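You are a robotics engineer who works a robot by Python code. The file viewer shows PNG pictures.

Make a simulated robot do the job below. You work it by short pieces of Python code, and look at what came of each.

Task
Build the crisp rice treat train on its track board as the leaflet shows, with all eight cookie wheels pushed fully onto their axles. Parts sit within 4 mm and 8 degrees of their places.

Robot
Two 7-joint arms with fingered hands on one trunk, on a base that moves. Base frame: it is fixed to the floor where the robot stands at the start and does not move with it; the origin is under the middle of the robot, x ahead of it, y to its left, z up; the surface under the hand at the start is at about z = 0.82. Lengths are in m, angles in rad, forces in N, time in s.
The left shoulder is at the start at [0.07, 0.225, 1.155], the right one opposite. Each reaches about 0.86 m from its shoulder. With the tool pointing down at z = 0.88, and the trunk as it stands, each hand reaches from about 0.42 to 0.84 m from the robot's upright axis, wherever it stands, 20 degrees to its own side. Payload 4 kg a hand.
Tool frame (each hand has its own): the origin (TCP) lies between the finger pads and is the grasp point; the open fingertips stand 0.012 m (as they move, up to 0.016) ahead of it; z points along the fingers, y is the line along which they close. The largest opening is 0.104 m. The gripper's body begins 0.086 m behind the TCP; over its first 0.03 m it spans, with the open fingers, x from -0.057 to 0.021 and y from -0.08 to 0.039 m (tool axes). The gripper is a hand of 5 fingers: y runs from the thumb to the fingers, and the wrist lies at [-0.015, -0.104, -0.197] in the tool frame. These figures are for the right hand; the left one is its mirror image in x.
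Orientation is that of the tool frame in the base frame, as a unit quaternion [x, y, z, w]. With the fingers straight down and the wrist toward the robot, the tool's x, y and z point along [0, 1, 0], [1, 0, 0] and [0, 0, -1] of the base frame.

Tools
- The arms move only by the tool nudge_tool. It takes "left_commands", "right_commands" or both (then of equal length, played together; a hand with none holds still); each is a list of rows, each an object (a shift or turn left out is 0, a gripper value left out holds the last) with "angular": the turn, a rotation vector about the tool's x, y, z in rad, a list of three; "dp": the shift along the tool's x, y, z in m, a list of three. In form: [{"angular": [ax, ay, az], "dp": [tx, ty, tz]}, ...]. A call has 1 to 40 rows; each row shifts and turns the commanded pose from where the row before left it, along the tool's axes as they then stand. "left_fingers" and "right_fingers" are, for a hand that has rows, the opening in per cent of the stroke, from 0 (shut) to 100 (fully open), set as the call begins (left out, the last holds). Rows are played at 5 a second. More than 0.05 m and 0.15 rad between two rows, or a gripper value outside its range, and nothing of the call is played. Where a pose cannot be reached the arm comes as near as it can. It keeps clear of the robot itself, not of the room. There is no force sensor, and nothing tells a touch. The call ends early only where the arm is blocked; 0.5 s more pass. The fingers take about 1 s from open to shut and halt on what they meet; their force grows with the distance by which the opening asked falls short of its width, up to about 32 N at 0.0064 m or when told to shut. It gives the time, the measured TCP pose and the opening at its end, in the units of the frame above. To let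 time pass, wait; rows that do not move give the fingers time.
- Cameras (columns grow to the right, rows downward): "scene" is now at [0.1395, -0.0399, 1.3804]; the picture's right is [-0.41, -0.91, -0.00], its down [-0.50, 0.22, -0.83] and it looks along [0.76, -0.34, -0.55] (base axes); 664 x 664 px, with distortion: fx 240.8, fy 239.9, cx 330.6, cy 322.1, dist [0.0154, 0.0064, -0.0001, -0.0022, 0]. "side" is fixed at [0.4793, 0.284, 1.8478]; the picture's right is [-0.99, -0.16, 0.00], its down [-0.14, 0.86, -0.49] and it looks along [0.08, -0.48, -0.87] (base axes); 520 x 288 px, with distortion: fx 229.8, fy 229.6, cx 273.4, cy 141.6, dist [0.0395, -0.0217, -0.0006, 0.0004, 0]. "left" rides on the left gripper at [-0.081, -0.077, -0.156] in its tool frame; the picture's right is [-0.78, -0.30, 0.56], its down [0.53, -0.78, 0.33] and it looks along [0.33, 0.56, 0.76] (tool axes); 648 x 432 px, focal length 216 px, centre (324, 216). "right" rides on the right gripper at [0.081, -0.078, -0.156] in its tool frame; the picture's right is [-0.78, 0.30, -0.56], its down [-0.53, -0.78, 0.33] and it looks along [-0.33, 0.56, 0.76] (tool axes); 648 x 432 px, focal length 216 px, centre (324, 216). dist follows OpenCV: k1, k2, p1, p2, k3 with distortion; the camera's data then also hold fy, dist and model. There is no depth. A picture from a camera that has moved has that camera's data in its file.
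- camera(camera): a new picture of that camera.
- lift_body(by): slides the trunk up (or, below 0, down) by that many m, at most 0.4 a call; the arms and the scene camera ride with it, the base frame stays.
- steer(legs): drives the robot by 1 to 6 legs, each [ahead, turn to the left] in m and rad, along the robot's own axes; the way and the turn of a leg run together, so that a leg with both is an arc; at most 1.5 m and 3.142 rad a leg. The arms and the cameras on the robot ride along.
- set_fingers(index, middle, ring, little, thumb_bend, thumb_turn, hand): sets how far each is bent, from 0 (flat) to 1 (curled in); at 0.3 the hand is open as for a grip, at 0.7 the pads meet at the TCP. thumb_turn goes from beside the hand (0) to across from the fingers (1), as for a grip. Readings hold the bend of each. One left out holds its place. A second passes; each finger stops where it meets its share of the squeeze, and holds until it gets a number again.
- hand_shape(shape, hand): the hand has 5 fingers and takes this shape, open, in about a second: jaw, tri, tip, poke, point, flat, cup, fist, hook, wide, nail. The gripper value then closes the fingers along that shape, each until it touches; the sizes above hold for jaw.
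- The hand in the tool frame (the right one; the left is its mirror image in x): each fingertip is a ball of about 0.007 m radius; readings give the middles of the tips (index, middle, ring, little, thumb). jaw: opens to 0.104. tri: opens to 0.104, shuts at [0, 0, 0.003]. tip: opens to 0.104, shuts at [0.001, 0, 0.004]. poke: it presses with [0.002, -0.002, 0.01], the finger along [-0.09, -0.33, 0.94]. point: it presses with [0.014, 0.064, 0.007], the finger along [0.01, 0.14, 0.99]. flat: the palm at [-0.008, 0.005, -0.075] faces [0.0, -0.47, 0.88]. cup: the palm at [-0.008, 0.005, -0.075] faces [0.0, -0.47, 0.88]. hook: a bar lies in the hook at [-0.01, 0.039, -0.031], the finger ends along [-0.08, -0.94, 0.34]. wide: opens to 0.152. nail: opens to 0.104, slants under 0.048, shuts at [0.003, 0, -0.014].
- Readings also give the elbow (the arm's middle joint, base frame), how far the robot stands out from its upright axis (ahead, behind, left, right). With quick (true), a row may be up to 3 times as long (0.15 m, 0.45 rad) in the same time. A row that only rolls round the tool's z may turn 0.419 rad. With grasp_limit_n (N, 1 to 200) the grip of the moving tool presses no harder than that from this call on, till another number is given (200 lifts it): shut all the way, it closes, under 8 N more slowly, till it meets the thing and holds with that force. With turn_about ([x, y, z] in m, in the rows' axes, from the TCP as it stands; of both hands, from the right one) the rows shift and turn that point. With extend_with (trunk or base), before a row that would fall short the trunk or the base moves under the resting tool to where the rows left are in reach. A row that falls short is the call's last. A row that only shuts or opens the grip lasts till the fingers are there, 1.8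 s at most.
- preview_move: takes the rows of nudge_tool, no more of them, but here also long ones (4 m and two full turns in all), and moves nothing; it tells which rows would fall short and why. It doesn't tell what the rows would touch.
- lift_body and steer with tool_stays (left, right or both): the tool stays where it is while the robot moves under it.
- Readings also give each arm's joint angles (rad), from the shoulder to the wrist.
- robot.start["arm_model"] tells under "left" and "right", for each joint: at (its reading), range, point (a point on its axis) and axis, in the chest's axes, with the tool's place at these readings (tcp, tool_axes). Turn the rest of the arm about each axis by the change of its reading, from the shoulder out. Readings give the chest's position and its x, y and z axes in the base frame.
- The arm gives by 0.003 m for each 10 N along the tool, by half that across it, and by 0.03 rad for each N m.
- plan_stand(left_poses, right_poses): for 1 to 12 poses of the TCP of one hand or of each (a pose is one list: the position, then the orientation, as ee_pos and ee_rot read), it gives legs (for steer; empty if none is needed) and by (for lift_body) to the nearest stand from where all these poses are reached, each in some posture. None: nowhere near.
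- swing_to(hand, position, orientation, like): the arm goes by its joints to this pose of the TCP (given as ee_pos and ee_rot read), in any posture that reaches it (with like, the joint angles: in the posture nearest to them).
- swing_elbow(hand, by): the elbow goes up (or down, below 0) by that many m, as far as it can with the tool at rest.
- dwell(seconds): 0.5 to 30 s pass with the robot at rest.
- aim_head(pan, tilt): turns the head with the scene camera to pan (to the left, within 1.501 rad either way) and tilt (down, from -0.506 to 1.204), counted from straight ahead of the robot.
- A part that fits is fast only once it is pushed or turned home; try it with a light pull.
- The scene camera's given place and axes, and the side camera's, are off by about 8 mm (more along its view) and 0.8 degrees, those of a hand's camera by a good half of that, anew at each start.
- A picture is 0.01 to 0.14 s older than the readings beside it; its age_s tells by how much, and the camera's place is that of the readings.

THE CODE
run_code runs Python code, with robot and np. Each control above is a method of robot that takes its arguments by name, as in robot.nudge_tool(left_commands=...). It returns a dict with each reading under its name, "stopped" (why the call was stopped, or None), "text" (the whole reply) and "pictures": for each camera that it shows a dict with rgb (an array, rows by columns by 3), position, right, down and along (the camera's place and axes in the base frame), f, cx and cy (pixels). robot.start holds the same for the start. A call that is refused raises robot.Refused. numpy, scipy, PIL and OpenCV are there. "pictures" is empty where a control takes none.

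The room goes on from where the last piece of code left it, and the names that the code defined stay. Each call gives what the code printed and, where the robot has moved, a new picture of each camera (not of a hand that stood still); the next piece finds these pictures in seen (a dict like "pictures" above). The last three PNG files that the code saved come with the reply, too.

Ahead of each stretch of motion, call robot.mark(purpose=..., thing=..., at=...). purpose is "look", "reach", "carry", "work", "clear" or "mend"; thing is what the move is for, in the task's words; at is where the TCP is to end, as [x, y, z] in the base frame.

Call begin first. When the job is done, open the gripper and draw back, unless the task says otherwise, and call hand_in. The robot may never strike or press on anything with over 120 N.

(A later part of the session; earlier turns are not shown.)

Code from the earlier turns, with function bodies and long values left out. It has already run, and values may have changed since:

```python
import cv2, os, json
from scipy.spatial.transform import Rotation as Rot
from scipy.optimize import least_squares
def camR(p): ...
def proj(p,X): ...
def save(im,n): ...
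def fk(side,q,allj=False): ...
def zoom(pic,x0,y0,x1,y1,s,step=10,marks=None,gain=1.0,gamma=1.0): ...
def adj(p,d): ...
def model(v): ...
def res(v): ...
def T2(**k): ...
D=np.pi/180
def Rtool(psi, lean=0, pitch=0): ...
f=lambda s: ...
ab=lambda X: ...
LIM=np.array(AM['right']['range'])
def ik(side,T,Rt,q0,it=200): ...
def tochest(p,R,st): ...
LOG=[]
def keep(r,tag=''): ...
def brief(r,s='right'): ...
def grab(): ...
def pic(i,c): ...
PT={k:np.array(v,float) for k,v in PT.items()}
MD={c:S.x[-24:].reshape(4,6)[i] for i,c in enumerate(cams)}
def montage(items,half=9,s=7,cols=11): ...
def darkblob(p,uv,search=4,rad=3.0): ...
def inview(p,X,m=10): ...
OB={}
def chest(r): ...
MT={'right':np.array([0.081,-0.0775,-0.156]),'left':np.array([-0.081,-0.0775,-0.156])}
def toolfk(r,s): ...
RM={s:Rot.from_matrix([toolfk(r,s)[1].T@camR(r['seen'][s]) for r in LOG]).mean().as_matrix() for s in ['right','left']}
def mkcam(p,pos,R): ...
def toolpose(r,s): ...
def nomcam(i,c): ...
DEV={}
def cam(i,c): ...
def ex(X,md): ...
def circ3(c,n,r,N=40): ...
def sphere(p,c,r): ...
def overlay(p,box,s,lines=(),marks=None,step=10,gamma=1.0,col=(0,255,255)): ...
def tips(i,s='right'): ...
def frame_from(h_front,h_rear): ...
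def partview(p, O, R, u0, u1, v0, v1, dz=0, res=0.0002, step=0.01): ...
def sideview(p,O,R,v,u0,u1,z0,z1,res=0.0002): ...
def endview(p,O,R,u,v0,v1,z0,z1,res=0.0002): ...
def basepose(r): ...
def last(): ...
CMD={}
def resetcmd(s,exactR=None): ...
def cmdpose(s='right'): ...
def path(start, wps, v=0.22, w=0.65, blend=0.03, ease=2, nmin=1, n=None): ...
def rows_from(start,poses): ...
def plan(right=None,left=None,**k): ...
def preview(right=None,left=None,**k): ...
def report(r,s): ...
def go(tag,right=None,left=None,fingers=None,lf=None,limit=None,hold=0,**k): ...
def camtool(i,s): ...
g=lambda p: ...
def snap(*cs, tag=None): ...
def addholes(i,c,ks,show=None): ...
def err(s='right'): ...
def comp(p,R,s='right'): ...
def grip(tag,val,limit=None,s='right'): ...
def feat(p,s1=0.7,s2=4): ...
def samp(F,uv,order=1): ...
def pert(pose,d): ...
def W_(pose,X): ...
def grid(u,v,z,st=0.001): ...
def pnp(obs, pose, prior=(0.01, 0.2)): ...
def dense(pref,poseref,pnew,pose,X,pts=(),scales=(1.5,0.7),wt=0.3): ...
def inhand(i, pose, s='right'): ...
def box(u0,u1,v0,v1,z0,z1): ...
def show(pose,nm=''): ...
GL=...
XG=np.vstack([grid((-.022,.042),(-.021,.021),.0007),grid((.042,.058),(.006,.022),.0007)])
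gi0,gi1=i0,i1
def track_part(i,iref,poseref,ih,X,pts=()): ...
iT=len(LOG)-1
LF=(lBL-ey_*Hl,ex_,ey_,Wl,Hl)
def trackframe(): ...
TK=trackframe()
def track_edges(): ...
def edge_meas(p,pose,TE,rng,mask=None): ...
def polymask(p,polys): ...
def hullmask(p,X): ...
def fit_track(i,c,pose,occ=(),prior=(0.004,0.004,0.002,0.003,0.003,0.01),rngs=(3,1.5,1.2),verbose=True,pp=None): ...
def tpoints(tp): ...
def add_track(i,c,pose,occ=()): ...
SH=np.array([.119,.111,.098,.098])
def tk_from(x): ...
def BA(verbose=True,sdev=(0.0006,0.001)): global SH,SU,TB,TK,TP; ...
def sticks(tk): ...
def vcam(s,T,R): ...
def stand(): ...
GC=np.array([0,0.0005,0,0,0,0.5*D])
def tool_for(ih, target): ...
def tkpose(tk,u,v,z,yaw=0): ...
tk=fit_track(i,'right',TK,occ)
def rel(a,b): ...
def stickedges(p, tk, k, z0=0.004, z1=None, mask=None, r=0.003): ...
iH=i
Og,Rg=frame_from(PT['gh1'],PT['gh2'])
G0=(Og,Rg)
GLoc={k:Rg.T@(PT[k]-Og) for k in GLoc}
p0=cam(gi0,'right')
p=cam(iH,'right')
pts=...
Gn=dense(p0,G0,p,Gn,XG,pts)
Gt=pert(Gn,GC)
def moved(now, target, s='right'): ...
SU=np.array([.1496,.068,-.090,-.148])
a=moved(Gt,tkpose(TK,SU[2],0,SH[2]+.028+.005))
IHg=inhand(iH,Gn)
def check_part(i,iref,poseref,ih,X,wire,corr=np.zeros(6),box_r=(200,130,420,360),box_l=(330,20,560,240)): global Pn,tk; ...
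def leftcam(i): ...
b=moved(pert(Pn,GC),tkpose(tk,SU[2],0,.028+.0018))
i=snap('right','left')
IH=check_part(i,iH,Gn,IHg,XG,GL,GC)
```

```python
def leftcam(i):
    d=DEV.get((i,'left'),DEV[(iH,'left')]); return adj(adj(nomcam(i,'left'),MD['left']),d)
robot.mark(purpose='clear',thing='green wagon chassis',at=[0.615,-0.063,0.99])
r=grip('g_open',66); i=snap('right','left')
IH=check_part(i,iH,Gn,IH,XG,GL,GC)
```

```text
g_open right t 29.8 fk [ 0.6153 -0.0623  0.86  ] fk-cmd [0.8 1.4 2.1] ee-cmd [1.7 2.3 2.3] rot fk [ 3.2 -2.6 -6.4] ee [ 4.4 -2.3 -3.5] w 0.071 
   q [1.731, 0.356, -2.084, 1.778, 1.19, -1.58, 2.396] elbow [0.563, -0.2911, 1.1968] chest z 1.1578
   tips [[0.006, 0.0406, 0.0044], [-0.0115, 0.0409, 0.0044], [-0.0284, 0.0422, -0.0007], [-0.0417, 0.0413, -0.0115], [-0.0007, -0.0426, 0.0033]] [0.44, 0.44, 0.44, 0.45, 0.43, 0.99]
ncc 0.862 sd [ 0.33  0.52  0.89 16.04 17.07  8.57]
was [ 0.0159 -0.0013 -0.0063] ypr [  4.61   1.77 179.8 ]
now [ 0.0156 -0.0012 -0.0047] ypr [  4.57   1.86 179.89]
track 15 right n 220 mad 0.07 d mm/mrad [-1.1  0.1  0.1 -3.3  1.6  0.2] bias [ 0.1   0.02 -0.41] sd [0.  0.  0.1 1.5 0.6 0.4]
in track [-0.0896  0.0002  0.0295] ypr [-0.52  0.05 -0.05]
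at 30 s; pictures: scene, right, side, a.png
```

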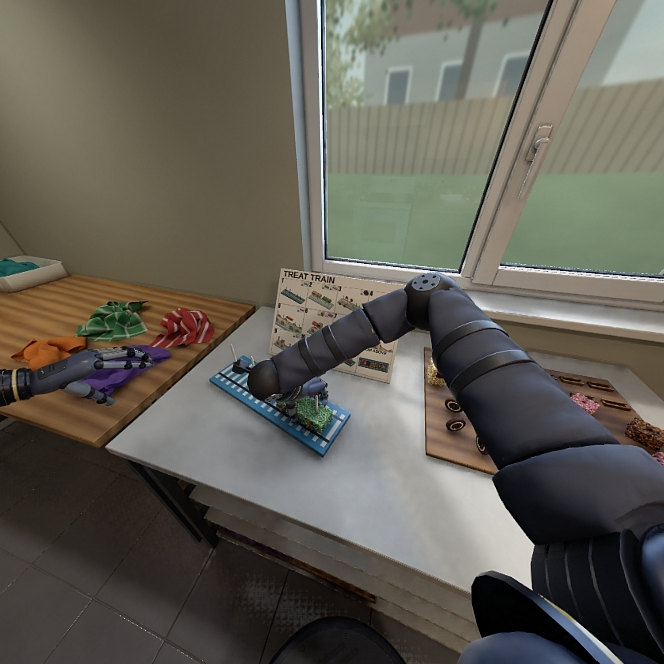

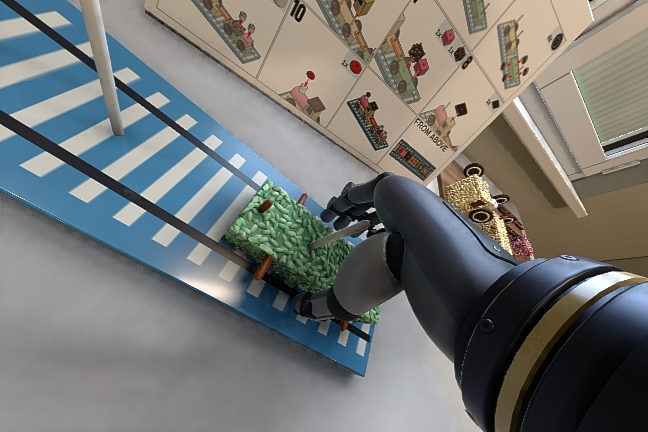

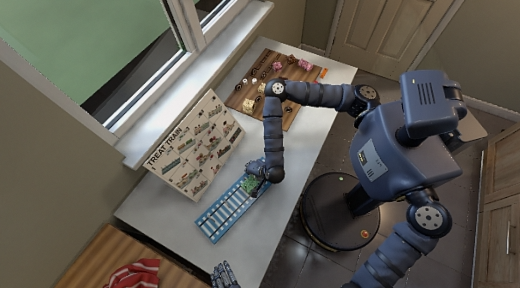

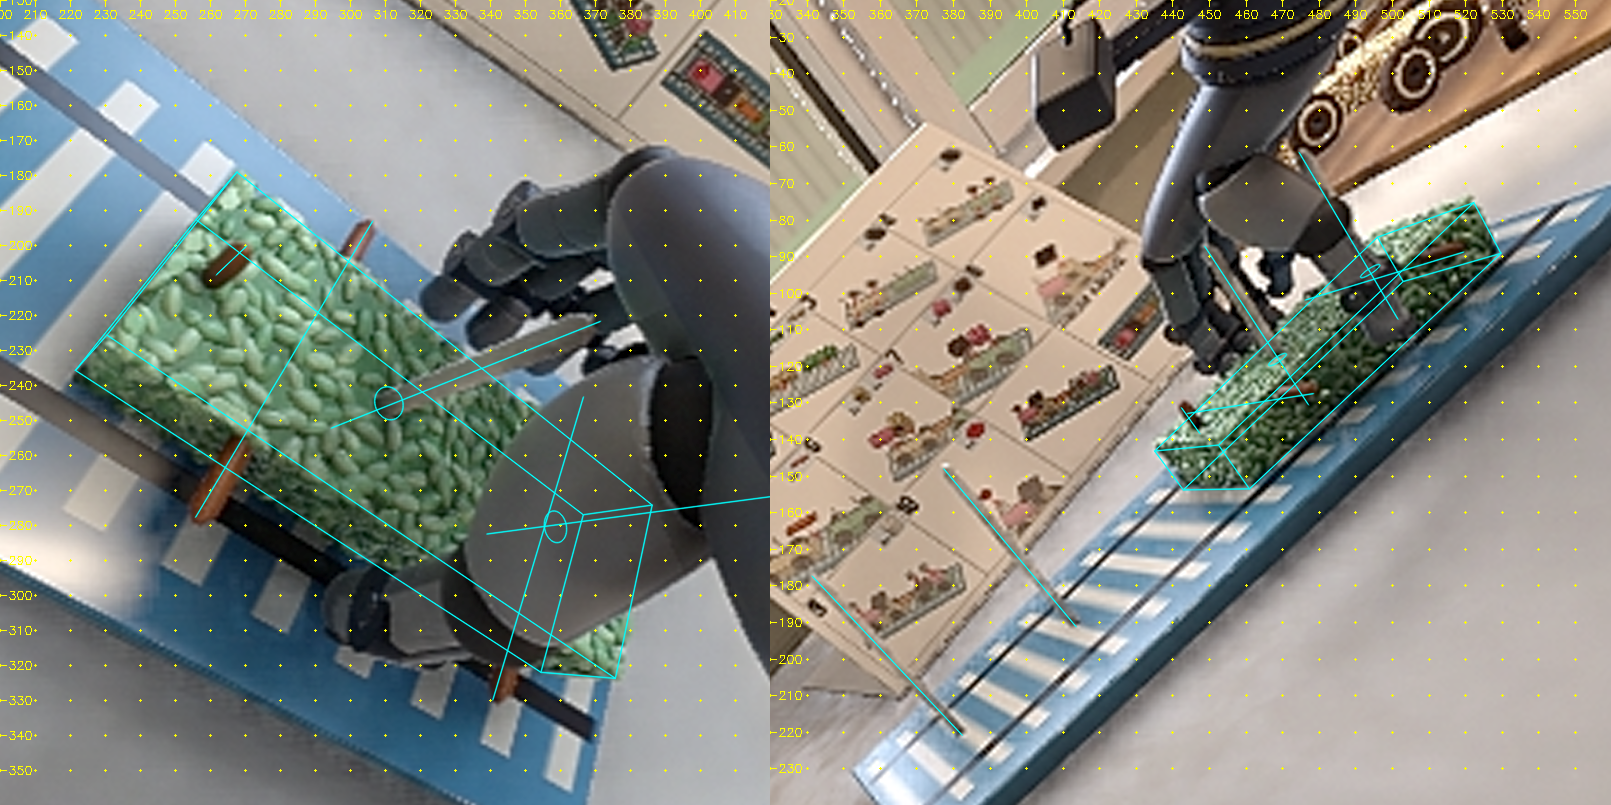

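```python
GTK=rel(pert(Pn,GC),tk)   # wagon chassis in the track frame
def toolcam(i,s='right'): return adj(mkcam(pic(i,s),MT[s],RM[s]),MD[s])
ims=[]
for j in (1,5,iH):
    O=np.array([0.010,0,0]); Rv=np.stack([[0,1,0],[0,0,-1],[1,0,0]],1).astype(float)
    ims.append(np.clip(255*(partview(toolcam(j),O,Rv,-.085,.085,-.02,.11,res=0.00035)/255.)**0.6,0,255).astype(np.uint8))
save(np.hstack(ims),'a.png')
# wheels: ring fit over all views
def ringmap(p):
    im=p['rgb'].astype(np.float32); return cv2.GaussianBlur(im[...,1],(0,0),0.5)
WH={1:[.519,-.470,-12],2:[.562,-.431,-75],3:[.62,-.451,-115],4:[.61,-.503,-8],5:[.692,-.513,-125],6:[.822,-.58,-118],7:[.76,-.718,-107],8:[.698,-.698,-107]}
def wheelpose(x,y,z,hd): 
    a=np.array([np.cos(hd*D),np.sin(hd*D),0]); return np.array([x,y,z]),np.stack([a,np.cross([0,0,1],a),[0,0,1]],1)   # local y = axle
def wheelwire(R=.022,t=.0045,rr=.0135): return [circ3([0,s*t,0],[0,1,0],r_) for s in(-1,1) for r_ in(R,)]
views=[(3,'left'),(3,'right'),(2,'left'),(0,'right'),(iT,'right'),(2,'scene'),(5,'right'),(12,'left')]
rows=[]
for k,(x,y,hd) in WH.items():
    wp=wheelpose(x,y,.853,hd); row=[]
    for v in views:
        p=cam(*v)
        if not inview(p,wp[0],5): row.append(np.zeros((160,160,3),np.uint8)); continue
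        u,w_=proj(p,wp[0])[0]; row.append(overlay(p,np.array([u-20,w_-20,u+20,w_+20]).round(),4,[W_(wp,l) for l in wheelwire()],step=0))
    rows.append(np.hstack(row))
save(np.vstack(rows),'b.png')
```

```text
at 30 s; pictures: a.png, b.png
```

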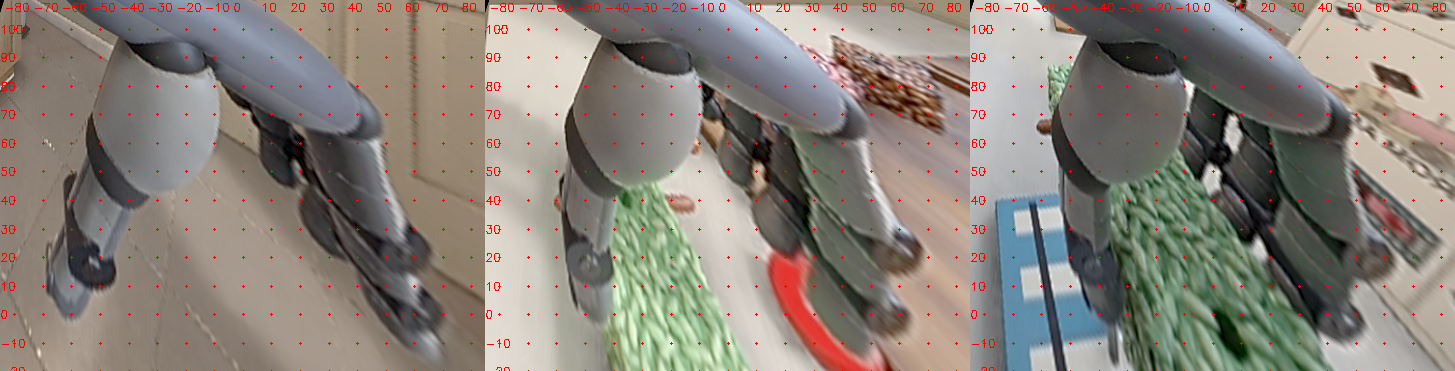

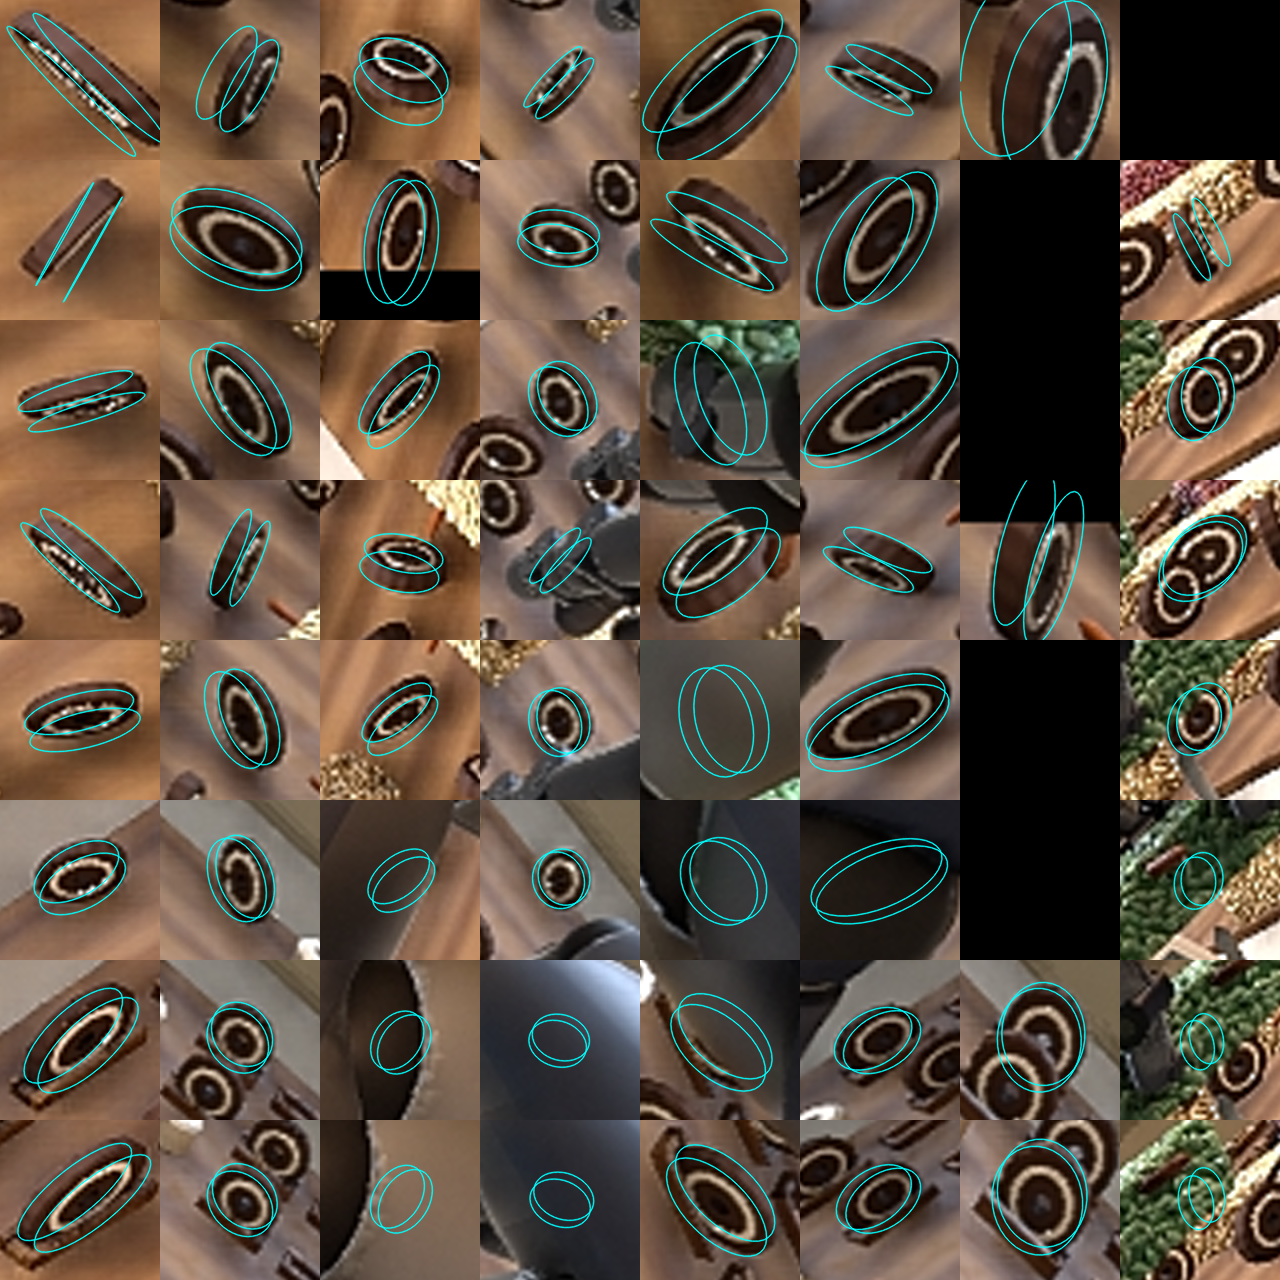

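```python
WP=np.array([.0135,.0047,.022,.0045])  # ring radius, ring offset, outer radius, half thickness
def ring_meas(p,pose,rng=2.0,mask=None,N=48,minst=12):
    side=np.sign((p['position']-pose[0])@pose[1][:,1]); a=np.arange(N)*2*np.pi/N
    U=np.c_[np.cos(a),0*a,np.sin(a)]; Tn=np.c_[-np.sin(a),0*a,np.cos(a)]; X=U*WP[0]+[0,side*WP[1],0]
    uv=proj(p,W_(pose,X)); t=proj(p,W_(pose,X+1e-3*Tn))-uv; t/=np.linalg.norm(t,axis=1,keepdims=True); n=np.c_[-t[:,1],t[:,0]]
    h,w=p['rgb'].shape[:2]; ok=(uv[:,0]>4)&(uv[:,0]<w-5)&(uv[:,1]>4)&(uv[:,1]<h-5)
    if mask is not None: ii=np.clip(np.round(uv).astype(int),0,[w-1,h-1]); ok&=mask[ii[:,1],ii[:,0]]==0
    F=np.sqrt(np.minimum(cv2.GaussianBlur(p['rgb'][...,1].astype(np.float32),(0,0),0.6),200))*14
    hw=np.maximum(np.abs(((proj(p,W_(pose,X+.0028*U))-uv)*n).sum(1)),1.3)
    s=np.arange(-rng,rng+.01,.1); f=lambda o:samp(F,(uv[:,None]+(s[None,:,None]+o[:,None,None])*n[:,None]).reshape(-1,2),3).reshape(N,-1)
    c=(f(0*hw)+f(.25*hw)+f(-.25*hw))/3; l,r_=f(hw),f(-hw); g=c-(l+r_)/2; j=g.argmax(1); k=np.arange(N)
    st=np.minimum(c-l,c-r_)[k,j]; ok&=(st>minst)&(j>0)&(j<len(s)-1)
    return U[ok],side,(uv+s[j][:,None]*n)[ok],n[ok]
def ring_res(p,pose,m,wp=None):
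    wp=WP if wp is None else wp; U,side,q,n=m
    return ((proj(p,W_(pose,U*wp[0]+[0,side*wp[1],0]))-q)*n).sum(1) if len(U) else np.zeros(0)
rob=lambda e:np.sign(e)*np.sqrt(np.log1p(e*e))
WV={1:[(3,'right'),(2,'left'),(0,'right'),(iT,'right'),(2,'scene'),(5,'right'),(3,'scene'),(0,'scene'),(iT,'scene')],2:[(3,'right'),(2,'left'),(0,'right'),(iT,'right'),(2,'scene'),(3,'scene'),(0,'scene'),(iT,'scene')],
3:[(3,'right'),(2,'left'),(0,'right'),(2,'scene'),(12,'left'),(3,'scene'),(0,'scene'),(iT,'scene')],4:[(2,'left'),(iT,'right'),(2,'scene'),(5,'right'),(12,'left'),(3,'scene'),(0,'scene'),(3,'right')],
5:[(3,'right'),(2,'left'),(0,'right'),(2,'scene'),(12,'left'),(3,'scene'),(0,'scene'),(3,'left')],6:[(3,'left'),(3,'right'),(0,'right'),(3,'scene'),(0,'scene')],
7:[(3,'left'),(3,'right'),(2,'scene'),(5,'right'),(3,'scene'),(0,'scene')],8:[(3,'left'),(3,'right'),(iT,'right'),(2,'scene'),(5,'right'),(3,'scene'),(0,'scene')]}
WX={k:np.array([v[0],v[1],.8545,v[2]]) for k,v in WH.items()}
WX[1][:2]+=[0,-.002];WX[2][3]=-85
def fit_wheels(ks,rngs=(2.0,1.5,1.0,1.0),free=True):
    global WP
    C={v:cam(*v) for k in ks for v in WV[k]}
    for rng in rngs:
        Ms={(k,v):ring_meas(C[v],wheelpose(*WX[k]),rng) for k in ks for v in WV[k]}
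        x0=np.r_[WP[:2],np.concatenate([WX[k] for k in ks])]
        def f(x):
            r=[rob(ring_res(C[v],wheelpose(*x[2+4*ks.index(k):6+4*ks.index(k)]),m,x[:2])/0.35) for (k,v),m in Ms.items()]
            return np.concatenate(r+[(x[:2]-WP[:2])/(0.002 if free else 1e-6)])
        s=least_squares(f,x0,x_scale=np.r_[.001,.001,np.tile([.001,.001,.001,2],len(ks))]); WP[:2]=s.x[:2]
        for j,k in enumerate(ks): WX[k]=s.x[2+4*j:6+4*j]
    for k in ks: print(k,WX[k],[(len(Ms[(k,v)][0]),round(float(np.median(np.abs(ring_res(C[v],wheelpose(*WX[k]),Ms[(k,v)])))),2)) for v in WV[k]])
    print(WP)
fit_wheels(list(range(1,9)))
def wheelwire(side=0): return [circ3([0,s*WP[3],0],[0,1,0],WP[2]) for s in(-1,1)]+([circ3([0,side*WP[1],0],[0,1,0],r_) for r_ in(WP[0],.003)] if side else [])
def wheeltile(p,wp,h=24,s=6,gamma=0.7,wire=True):
    u,w_=proj(p,wp[0])[0]; return overlay(p,np.array([u-h,w_-h,u+h,w_+h]).round(),s,[W_(wp,l) for l in wheelwire(np.sign((p['position']-wp[0])@wp[1][:,1]))] if wire else [],step=0,gamma=gamma)
a=[wheeltile(cam(*v),wheelpose(*WX[k]),s=7) for k,v in [(1,(iT,'right')),(1,(5,'right')),(2,(3,'right')),(2,(3,'left')),(1,(3,'left')),(3,(3,'left')),(8,(3,'left')),(8,(5,'right'))]]
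save(np.vstack([np.hstack(a[:4]),np.hstack(a[4:])]),'a.png')
```

```text
1 [ 0.5187 -0.4734  0.8525 -6.5285] [(26, 0.1), (48, 0.1), (28, 0.2), (48, 0.2), (33, 0.2), (48, 0.2), (28, 0.1), (32, 0.1), (42, 0.1)]
2 [  0.5663  -0.4328   0.8522 -86.3418] [(48, 0.1), (32, 0.1), (48, 0.2), (46, 0.1), (48, 0.2), (41, 0.1), (33, 0.1), (47, 0.0)]
3 [   0.6215   -0.4536    0.8524 -122.6305] [(48, 0.1), (44, 0.1), (48, 0.1), (48, 0.2), (48, 0.29), (48, 0.1), (48, 0.1), (48, 0.1)]
4 [ 0.6064 -0.5021  0.8529 -7.9644] [(44, 0.2), (48, 0.05), (31, 0.3), (25, 0.11), (36, 0.11), (25, 0.2), (34, 0.15), (16, 0.1)]
5 [   0.6961   -0.5174    0.8525 -128.6077] [(47, 0.1), (38, 0.1), (45, 0.1), (48, 0.11), (38, 0.21), (44, 0.1), (43, 0.1), (46, 0.11)]
6 [   0.8247   -0.5843    0.8524 -132.9632] [(48, 0.1), (48, 0.1), (48, 0.1), (47, 0.1), (47, 0.2)]
7 [   0.763    -0.721     0.8524 -107.6477] [(45, 0.1), (42, 0.0), (48, 0.1), (34, 0.11), (41, 0.1), (46, 0.2)]
8 [   0.7009   -0.7014    0.8524 -107.9621] [(48, 0.1), (46, 0.1), (47, 0.1), (48, 0.1), (46, 0.1), (48, 0.1), (48, 0.1)]
[0.0136 0.0046 0.022  0.0045]
at 30 s; pictures: a.png
```

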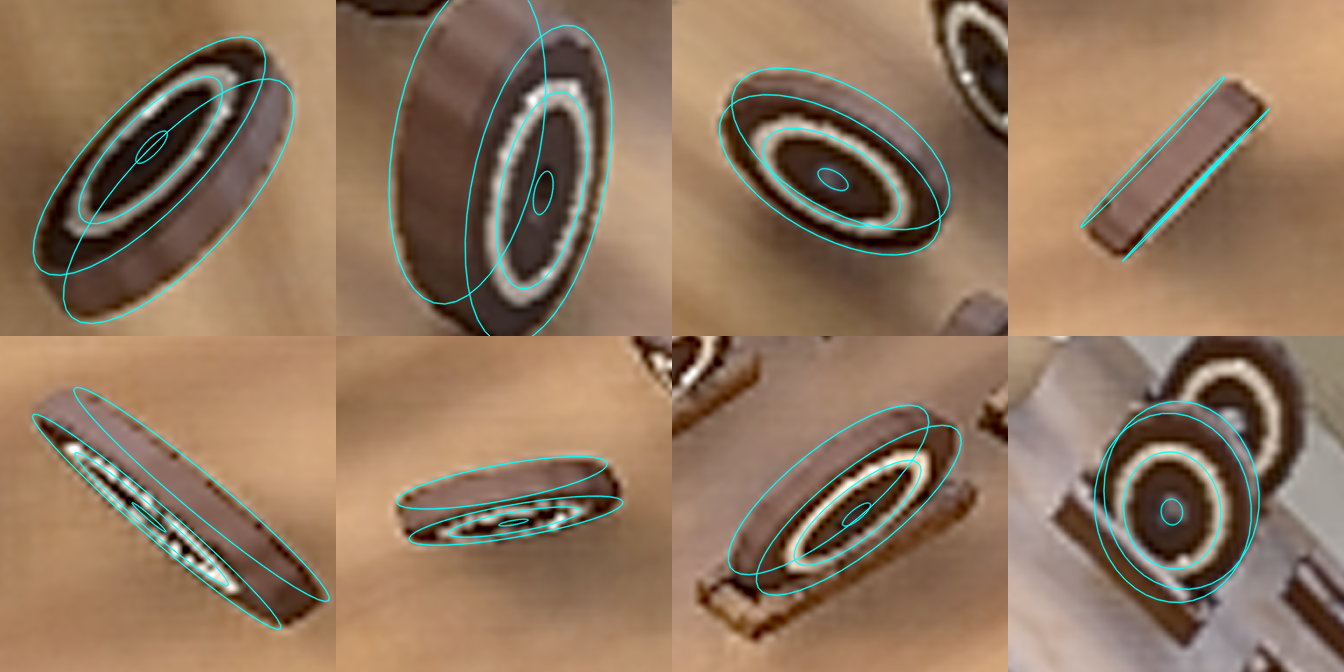

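```python
ZC=0.8304
def handcaps(w,shape='jaw'):
    yt=w/2+0.006; C=[]
    F=[(.006,.004),(-.011,.004),(-.028,0.),(-.043,-.014)]
    for j,(x,z) in enumerate(F):
        if (shape=='tri' and j>1) or (shape in('tip','nail') and j>0):
            C+=[([x,.028,-.075],[x,.030,-.035],.009),([x,.030,-.035],[x,.005,-.022],.009)]; continue
        pip=[x,.031+.45*yt,-.035+z/2]; C+=[([x,.030,-.075],pip,.0095),(pip,[x,yt+.004,z-.012],.009),([x,yt+.004,z-.012],[x,yt,z+.001],.008)]
    C+=[([0,-.030,-.085],[0,-.03-.2*yt,-.055],.019),([0,-.03-.2*yt,-.055],[0,-yt-.006,-.022],.011),([0,-yt-.006,-.022],[0,-yt,.004],.009)]
    for x in(.008,-.018,-.044): C+=[([x,.026,-.079],[x,-.04,-.115],.014),([x*.5-.008,-.04,-.115],[-.015,-.07,-.152],.025)]
    C+=[([-.015,-.07,-.152],[-.015,-.104,-.197],.045),([.085,-.084,-.165],[.09,-.095,-.18],.022)]
    return np.array([c[0] for c in C],float),np.array([c[1] for c in C],float),np.array([c[2] for c in C])
def boxpts(pose,u,v,z,st=.004):
    X=np.stack(np.meshgrid(*[np.linspace(a[0],a[1],max(2,int(abs(a[1]-a[0])/st)+1)) for a in(u,v,z)]),-1).reshape(-1,3); return W_(pose,X)
def wheelpts(wp): return W_(wp,np.vstack([circ3([0,s*.004,0],[0,1,0],r_,24) for s in(-1,1) for r_ in(.022,.014,.005)]))
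def yawpose(x,y,z,hd): return np.array([x,y,z]),Rot.from_euler('z',hd*D).as_matrix()
def cylpts(c,r,h): return np.vstack([circ3(np.array(c)-[0,0,z],[0,0,1],r_,16) for z in(0,h/2,h) for r_ in(r,r/2)])
Oe,Re_=frame_from(PT['eh1'],PT['eh2']); E0=(Oe,Re_)
def chassispts(pose,u0,u1,ax,peg): return np.vstack([boxpts(pose,(u0,u1),(-.025,.025),(-.03,0))]+[boxpts(pose,(a-.003,a+.003),(-.044,.044),(-.008,-.002)) for a in ax]+[boxpts(pose,(peg-.003,peg+.003),(-.003,.003),(0,.017))])
def inTK(q,tk=None): tk=tk or TK; return W_(tk,q[0])[0],tk[1]@q[1]
OBS={'w%d'%k:wheelpts(wheelpose(*WX[k])) for k in WX}
OBS.update({k:cylpts(PT[k],.013,.024) for k in('m1','m2','m3')})
OBS['cab']=boxpts(yawpose(*PT['cab'],-8),(-.025,.025),(-.025,.025),(-.06,0)); OBS['roof']=boxpts(yawpose(*PT['roof'],-5),(-.032,.032),(-.032,.032),(-.007,0))
OBS['engine']=chassispts(E0,-.14,.03,(-.005,-.095),-.13); OBS['wagon']=chassispts(inTK(GTK),-.09,.06,(.025,-.059),.05)
for k in range(4): OBS['s%d'%k]=boxpts(TK,(SU[k]-.002,SU[k]+.002),(-.002,.002),(0,SH[k]))
OBS['leaflet']=np.array([LF[0]+LF[1]*a+LF[2]*b for a in np.arange(0,.42,.015) for b in np.arange(0,.3,.015)])
OBS['pink']=boxpts(yawpose(.625,-.782,.868,0),(-.022,.022),(-.022,.022),(-.038,0)); OBS['brown']=boxpts(yawpose(.55,-.855,.868,0),(-.024,.024),(-.024,.024),(-.038,0)); OBS['boiler']=boxpts(yawpose(.465,-.83,.87,-17),(-.04,.04),(-.02,.02),(-.04,0))
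def clear(poses,w,shape='jaw',skip=(),top=4,quiet=False):
    A,B,r_=handcaps(w,shape); out={}
    for T,R in poses:
        for k,X in OBS.items():
            if k in skip or (k!='leaflet' and np.linalg.norm(X.mean(0)-T)>0.35): continue
            Y=(X-T)@R; d=B-A; t=np.clip(((Y[:,None]-A)*d).sum(2)/(d*d).sum(1),0,1); dist=np.linalg.norm(Y[:,None]-A-t[...,None]*d,axis=2)-r_
            m=dist.min()
            if m<out.get(k,(9,))[0]: out[k]=(m,int(dist.min(0).argmin()))
    o=sorted(out.items(),key=lambda a:a[1][0])[:top]
    if not quiet: print('clear mm',[(k,round(float(v[0])*1e3,1),v[1]) for k,v in o])
    return o[0][1][0] if o else 1
def simulate(poses,s='right'):
    q=np.array(last()[s+'_joint angles']); worst=0;mar=9
    for p_,R in poses:
        q,e,el=ik(s,*tochest(p_,R,stand()),q,45); worst=max(worst,e); mar=min(mar,np.minimum(q-LIM[:,0],LIM[:,1]-q).min())
    print('ik err %.4f margin %.2f'%(worst,mar),np.round(q,2),'elbow z %.2f'%(el[2]+stand()[3]))
psie=np.degrees(np.arctan2(Re_[1,0],Re_[0,0]))-90; epos=W_(E0,[-.114,0,-.005])[0]; print(epos,psie)
clear([(epos+[0,0,z],Rtool(psie)) for z in(0,.02,.04)],.068,'tri')
c,Rc=cmdpose()
we=[(c+[0,0,.125],Rc),(np.array([.62,-.35,.98]),Rtool(25)),(epos+[0,0,.085],Rtool(psie)),(epos+[0,0,.06],Rtool(psie))]
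pl=plan(we)['right']; print(len(pl)); clear(pl,.07); simulate(pl)
```

```text
[ 0.6774 -0.599   0.8554] 69.63475346134408
clear mm [('engine', 0.2, 7), ('w5', 10.9, 1), ('m2', 31.3, 9), ('roof', 42.5, 12)]
19
clear mm [('wagon', 4.8, 14), ('s2', 15.4, 15), ('s3', 18.6, 19), ('w5', 41.4, 2)]
ik err 0.0000 margin 0.18 [ 1.43  1.66 -1.61  1.1   2.32 -1.33 -1.51] elbow z 1.16
at 30 s; pictures: none, as the robot has not moved
```

```python
robot.mark(purpose='reach',thing='tan engine chassis',at=[float(x) for x in epos])
r=go('e_hover',right=we,blend=0.025)
def shape(nm,s='right'):
    r=keep(robot.hand_shape(shape=nm,hand=s),'shape '+nm); r['seen']={}; r['cmd']={s_:cmdpose(s_) for s_ in CMD}; report(r,s); print('   tips',r[s+'_fingertips'],r[s+'_bend']); return r
if not r['stopped']: shape('tri')
i=snap('right')
EL=box(-.14,.03,-.025,.025,-.03,0)+[np.array([[u,-.044,-.006],[u,.044,-.006]]) for u in(-.005,-.095)]+[np.array([[-.13,0,0],[-.13,0,.016]])]+[circ3([u,0,0],[0,0,1],.004) for u in (0,-.082)]
p=cam(i,'right'); save(overlay(p,(130,120,400,380),5,[W_(E0,l) for l in EL],gamma=0.9),'a.png')
```

```text
e_hover right t 34.1 fk [ 0.6778 -0.5972  0.9159] fk-cmd [-0.7  0.9  0.5] ee-cmd [ 0.5  0.1 -0.5] rot fk [-3.   7.1 -4.4] ee [-0.9  6.3 -4.4] w 0.0711 
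   q [2.213, 1.698, -2.222, 1.107, 2.143, -1.414, -1.426] elbow [0.351, -0.6337, 1.1275] chest z 1.1543
shape tri right t 35.0 fk [ 0.6783 -0.5971  0.9174] fk-cmd [-0.  1.  2.] ee-cmd [ 0.6  0.2 -0.1] rot fk [-0.4  3.1 -6.8] ee [-0.9  6.3 -4.4] w 0.0942 
   q [2.215, 1.7, -2.218, 1.108, 2.142, -1.414, -1.424] elbow [0.351, -0.6337, 1.1275] chest z 1.1543
   tips [[0.0088, 0.0575, 0.0029], [-0.009, 0.0581, 0.0048], [-0.0253, -0.0068, -0.0511], [-0.0369, -0.0082, -0.0546], [0.0006, -0.059, 0.0014]] [0.31, 0.31, 0.92, 0.91, 0.36, 0.97]
at 35 s; pictures: scene, right, side, a.png
```

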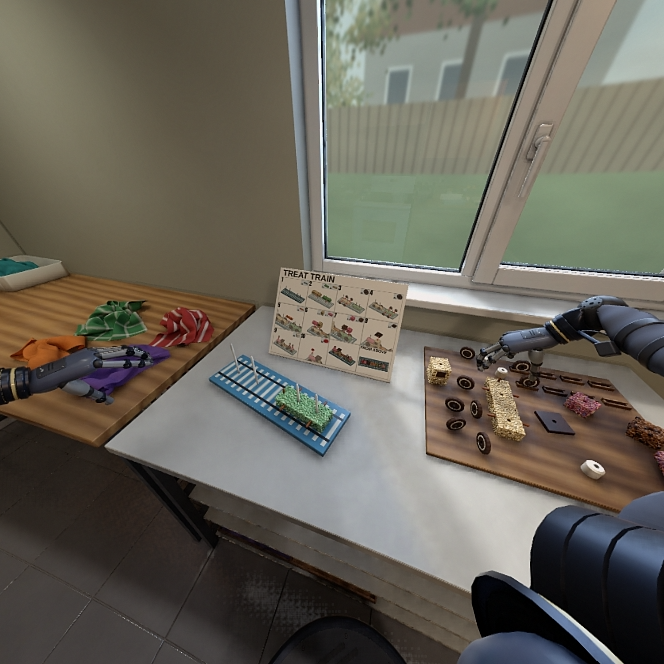

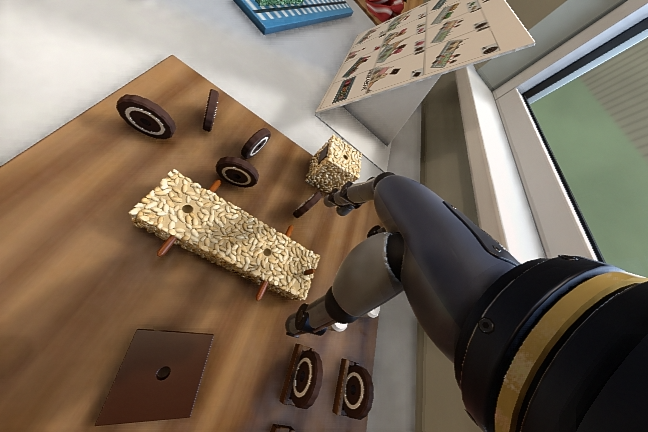

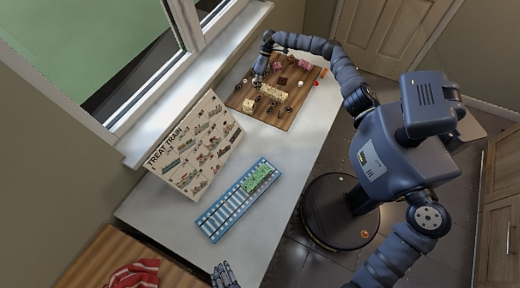

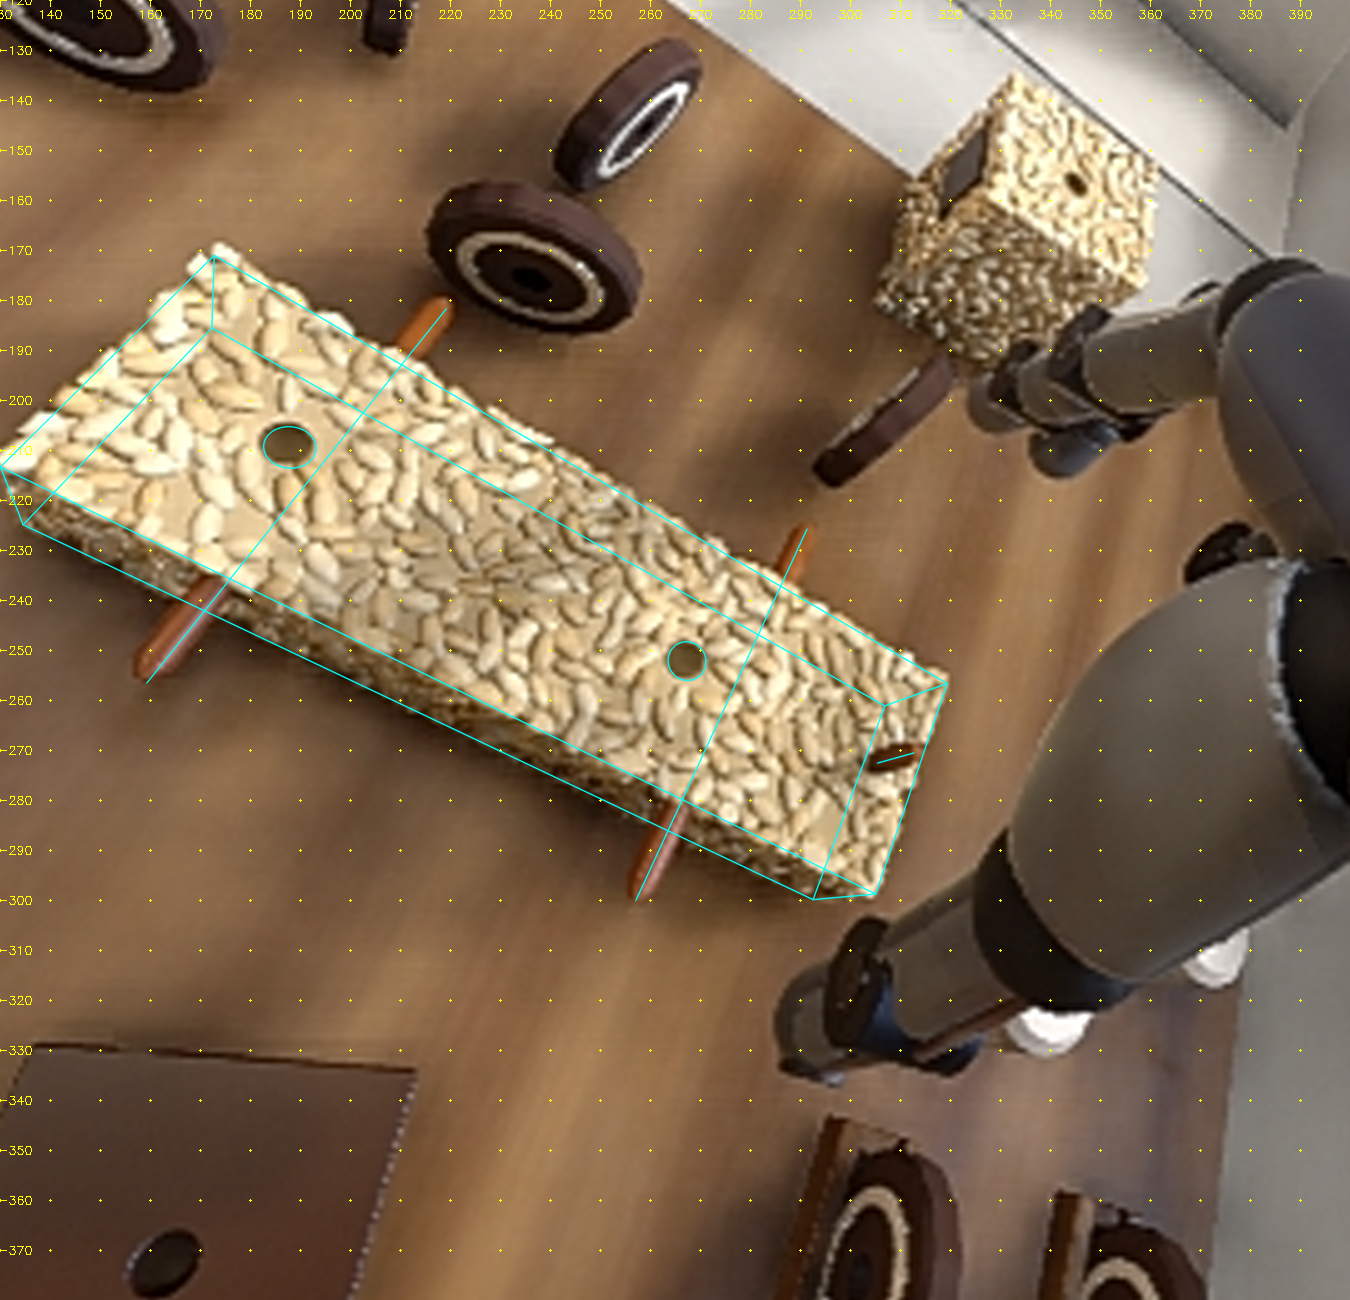

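```python
iE=i
addholes(iE,'right',['eh1','eh2','cab','roof'],'b.png')
for k,uv in dict(eaFr=(158,255.7),eaFl=(219.7,179.7),eaRr=(256.6,300),eaRl=(291.5,224.7),epeg=(313,270)).items(): OB[(iE,'right',k)]=np.array(uv,float)
OB.pop((2,'left','eaFr'),None)
BA(verbose=False); print(np.round(MD['right']*1e3,1),np.round(DEV[(iE,'right')]*1e3,1)); show(TK)
SU=np.array([.1496,.068,-.090,-.148])
Oe,Re_=frame_from(PT['eh1'],PT['eh2']); E0=(Oe,Re_); ELoc={k:Re_.T@(PT[k]-Oe) for k in['eh1','eh2','eaFl','eaFr','eaRl','eaRr','epeg']}; print(ELoc,Oe)
def truetool(i,s='right'):
    # tool pose implied by the picture-corrected camera
    p=cam(i,s); q=toolcam(i,s); R=camR(p)@camR(q).T; return p['position']-R@q['position'],R
def toward(i,T,R,s='right'): return moved(truetool(i,s),(np.array(T),R),s)
psie=np.degrees(np.arctan2(Re_[1,0],Re_[0,0]))-90; epos=W_(E0,[-.117,0,-.006])[0]
a=toward(iE,epos+[0,0,.03],Rtool(psie)); b=toward(iE,epos,Rtool(psie))
r=go('e_down',right=[a,b],v=0.06,fingers=62,blend=0.005); ei0=snap('right'); print(r['right_fingertips'])
p=cam(ei0,'right'); save(overlay(p,(130,100,400,360),5,[W_(E0,l) for l in EL]+[sphere(p,c,.007) for c in tips(ei0)],gamma=0.9),'a.png')
```

```text
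eh1 [-0.69 -0.61]; eh2 [ 0.01 -0.26]; cab [ 0.45 -1.35]; roof [-0.26  1.  ]; 
[ 0.3  2.  -0.8 -2.1 -1.9  5.6] [-0.4  0.3  0.8 -0.5 -0.1  0.3]
 [0.6717 0.0276 0.8343] ypr [56.68  0.    0.  ]
{'eh1': array([0., 0., 0.]), 'eh2': array([-0.082 , -0.    ,  0.0002]), 'eaFl': array([-0.0052, -0.0444, -0.0046]), 'eaFr': array([-0.0045,  0.0437, -0.0055]), 'eaRl': array([-0.0948, -0.0437, -0.0049]), 'eaRr': array([-0.0945,  0.0442, -0.0054]), 'epeg': array([-0.1296,  0.0002,  0.0168])} [ 0.5703 -0.5594  0.8603]
e_down right t 39.2 fk [ 0.6793 -0.5996  0.854 ] fk-cmd [-0.   1.   0.8] ee-cmd [ 1.8  0.5 -0.1] rot fk [-1.8 -0.1 -3.9] ee [-1.3 -0.7 -3.3] w 0.0649 
   q [2.073, 1.621, -2.417, 1.03, 2.414, -1.229, -1.637] elbow [0.3698, -0.629, 1.1424] chest z 1.1565
[[0.0087, 0.039, 0.0043], [-0.0086, 0.0403, 0.0044], [-0.0246, -0.0065, -0.0549], [-0.0366, -0.0079, -0.0621], [-0.0002, -0.039, 0.0031]]
at 39 s; pictures: scene, right, side, b.png, a.png
```

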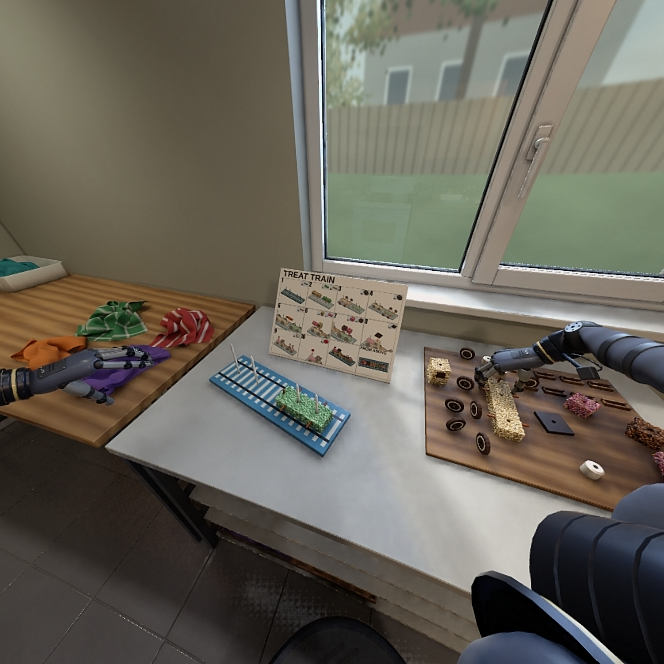

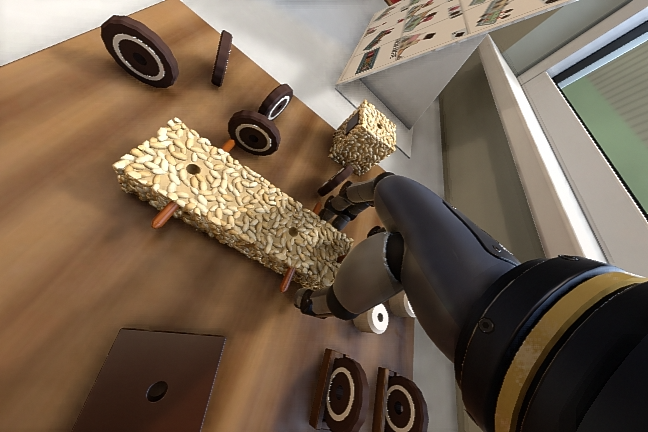

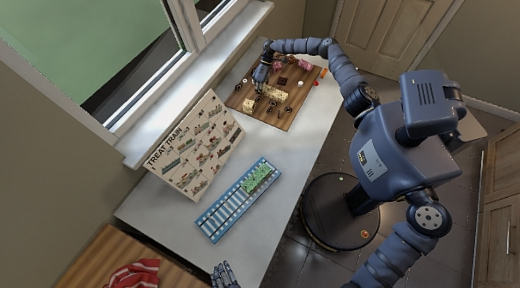

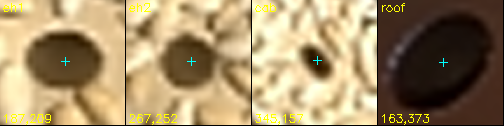

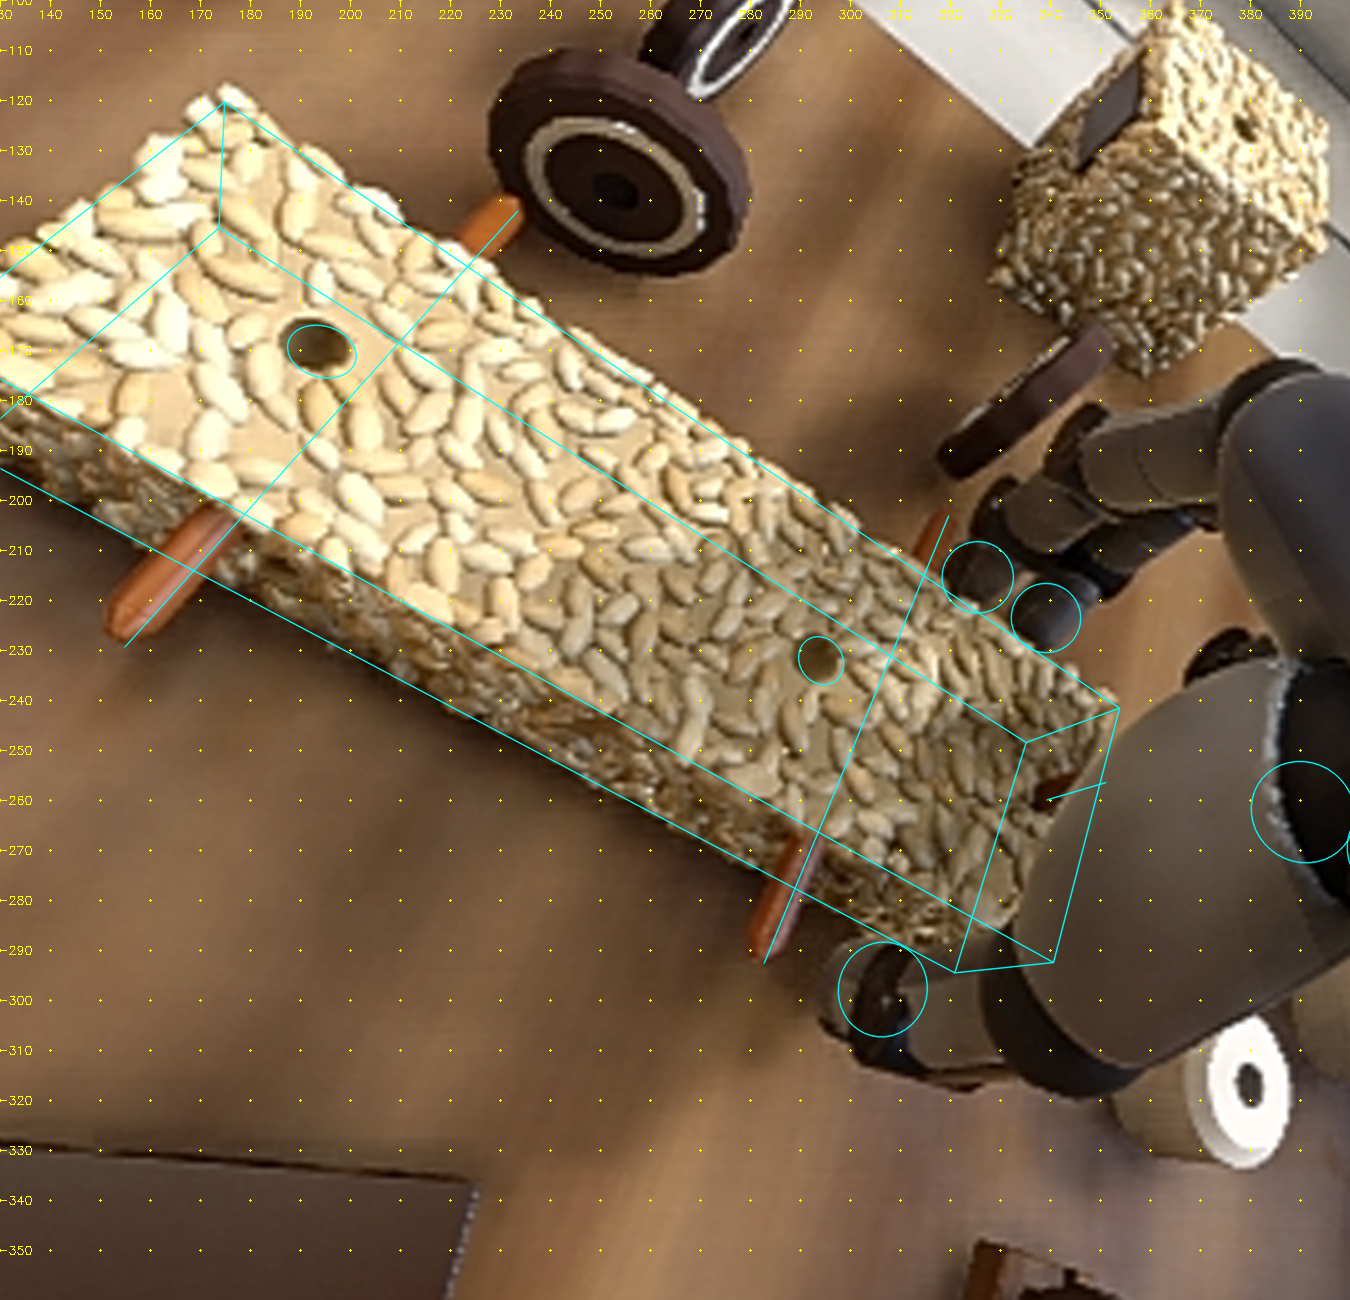

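```python
addholes(ei0,'right',['eh1','eh2','cab','roof','m2'])
for k,uv in dict(eaFr=(153,227.7),eaFl=(233.7,140),eaRr=(281.7,291.7),eaRl=(319.3,201.7)).items(): OB[(ei0,'right',k)]=np.array(uv,float)
r=grip('e_close',0,limit=25); ei1=snap('right')
BA(verbose=False); SU=np.array([.1496,.068,-.090,-.148])
Oe,Re_=frame_from(PT['eh1'],PT['eh2']); E0=(Oe,Re_); ELoc={k:Re_.T@(PT[k]-Oe) for k in ELoc}
XE=np.vstack([grid((-.105,.027),(-.021,.021),.0007,st=.0012)])
IHe0=inhand(ei0,E0); show(IHe0,'before')
def coarse(i,iref,poseref,ih,X,yaws=np.arange(-8,8.1,1),shifts=np.arange(-.004,.0041,.002),pitches=(0,)):
    pref=cam(iref,'right'); a=samp(feat(pref,1.5),proj(pref,W_(poseref,X[::3]))); p=toolcam(i); F=feat(p,1.5); best=(-1,)
    for y in yaws:
        for pt in pitches:
            dR=Rot.from_euler('ZY',[y,pt],degrees=True).as_matrix()
            for sx in shifts:
                for sy in shifts:
                    q=(dR@ih[0]+[sx,sy,0],dR@ih[1]); c=np.corrcoef(a,samp(F,proj(p,W_(q,X[::3]))))[0,1]
                    if c>best[0]: best=(c,q,y,pt,sx,sy)
    print('coarse',round(best[0],2),best[2:]); return best[1]
IHe=track_part(ei1,ei0,E0,coarse(ei1,ei0,E0,IHe0,XE),XE); show(IHe,'closed')
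p=toolcam(ei1); save(overlay(p,(100,90,400,340),4.5,[W_(IHe,l) for l in EL],gamma=0.9),'a.png')
```

```text
eh1 [-1.6  -1.23]; eh2 [-1.01 -0.83]; cab [-0.33 -1.25]; roof [-1.8   0.35]; m2 [-0.75 -0.23]; 
e_close right t 40.7 fk [ 0.6787 -0.5999  0.8537] fk-cmd [-0.5  0.6  0.4] ee-cmd [ 1.7  0.3 -0.2] rot fk [-2.  -0.2 -4.2] ee [ 0.6 -1.  -3.3] w 0.0422 
   q [2.073, 1.623, -2.416, 1.031, 2.412, -1.229, -1.637] elbow [0.366, -0.6263, 1.1389] chest z 1.1565
   tips [[0.0076, 0.0304, 0.0046], [-0.008, 0.0303, 0.0045], [-0.0252, -0.0066, -0.059], [-0.0362, -0.0083, -0.0646], [-0.0001, -0.0312, 0.0035]] [0.52, 0.53, 0.98, 0.99, 0.55, 1.0]
before [ 0.1169 -0.0001 -0.0068] ypr [   0.18    0.22 -180.  ]
coarse 0.89 (np.float64(0.0), 0, np.float64(0.0), np.float64(0.0))
ncc 0.934 sd [ 0.11  0.25  0.46 12.97  8.23  4.58]
closed [ 0.1167  0.0003 -0.0069] ypr [  0.25   0.24 179.97]
at 41 s; pictures: scene, right, side, a.png
```

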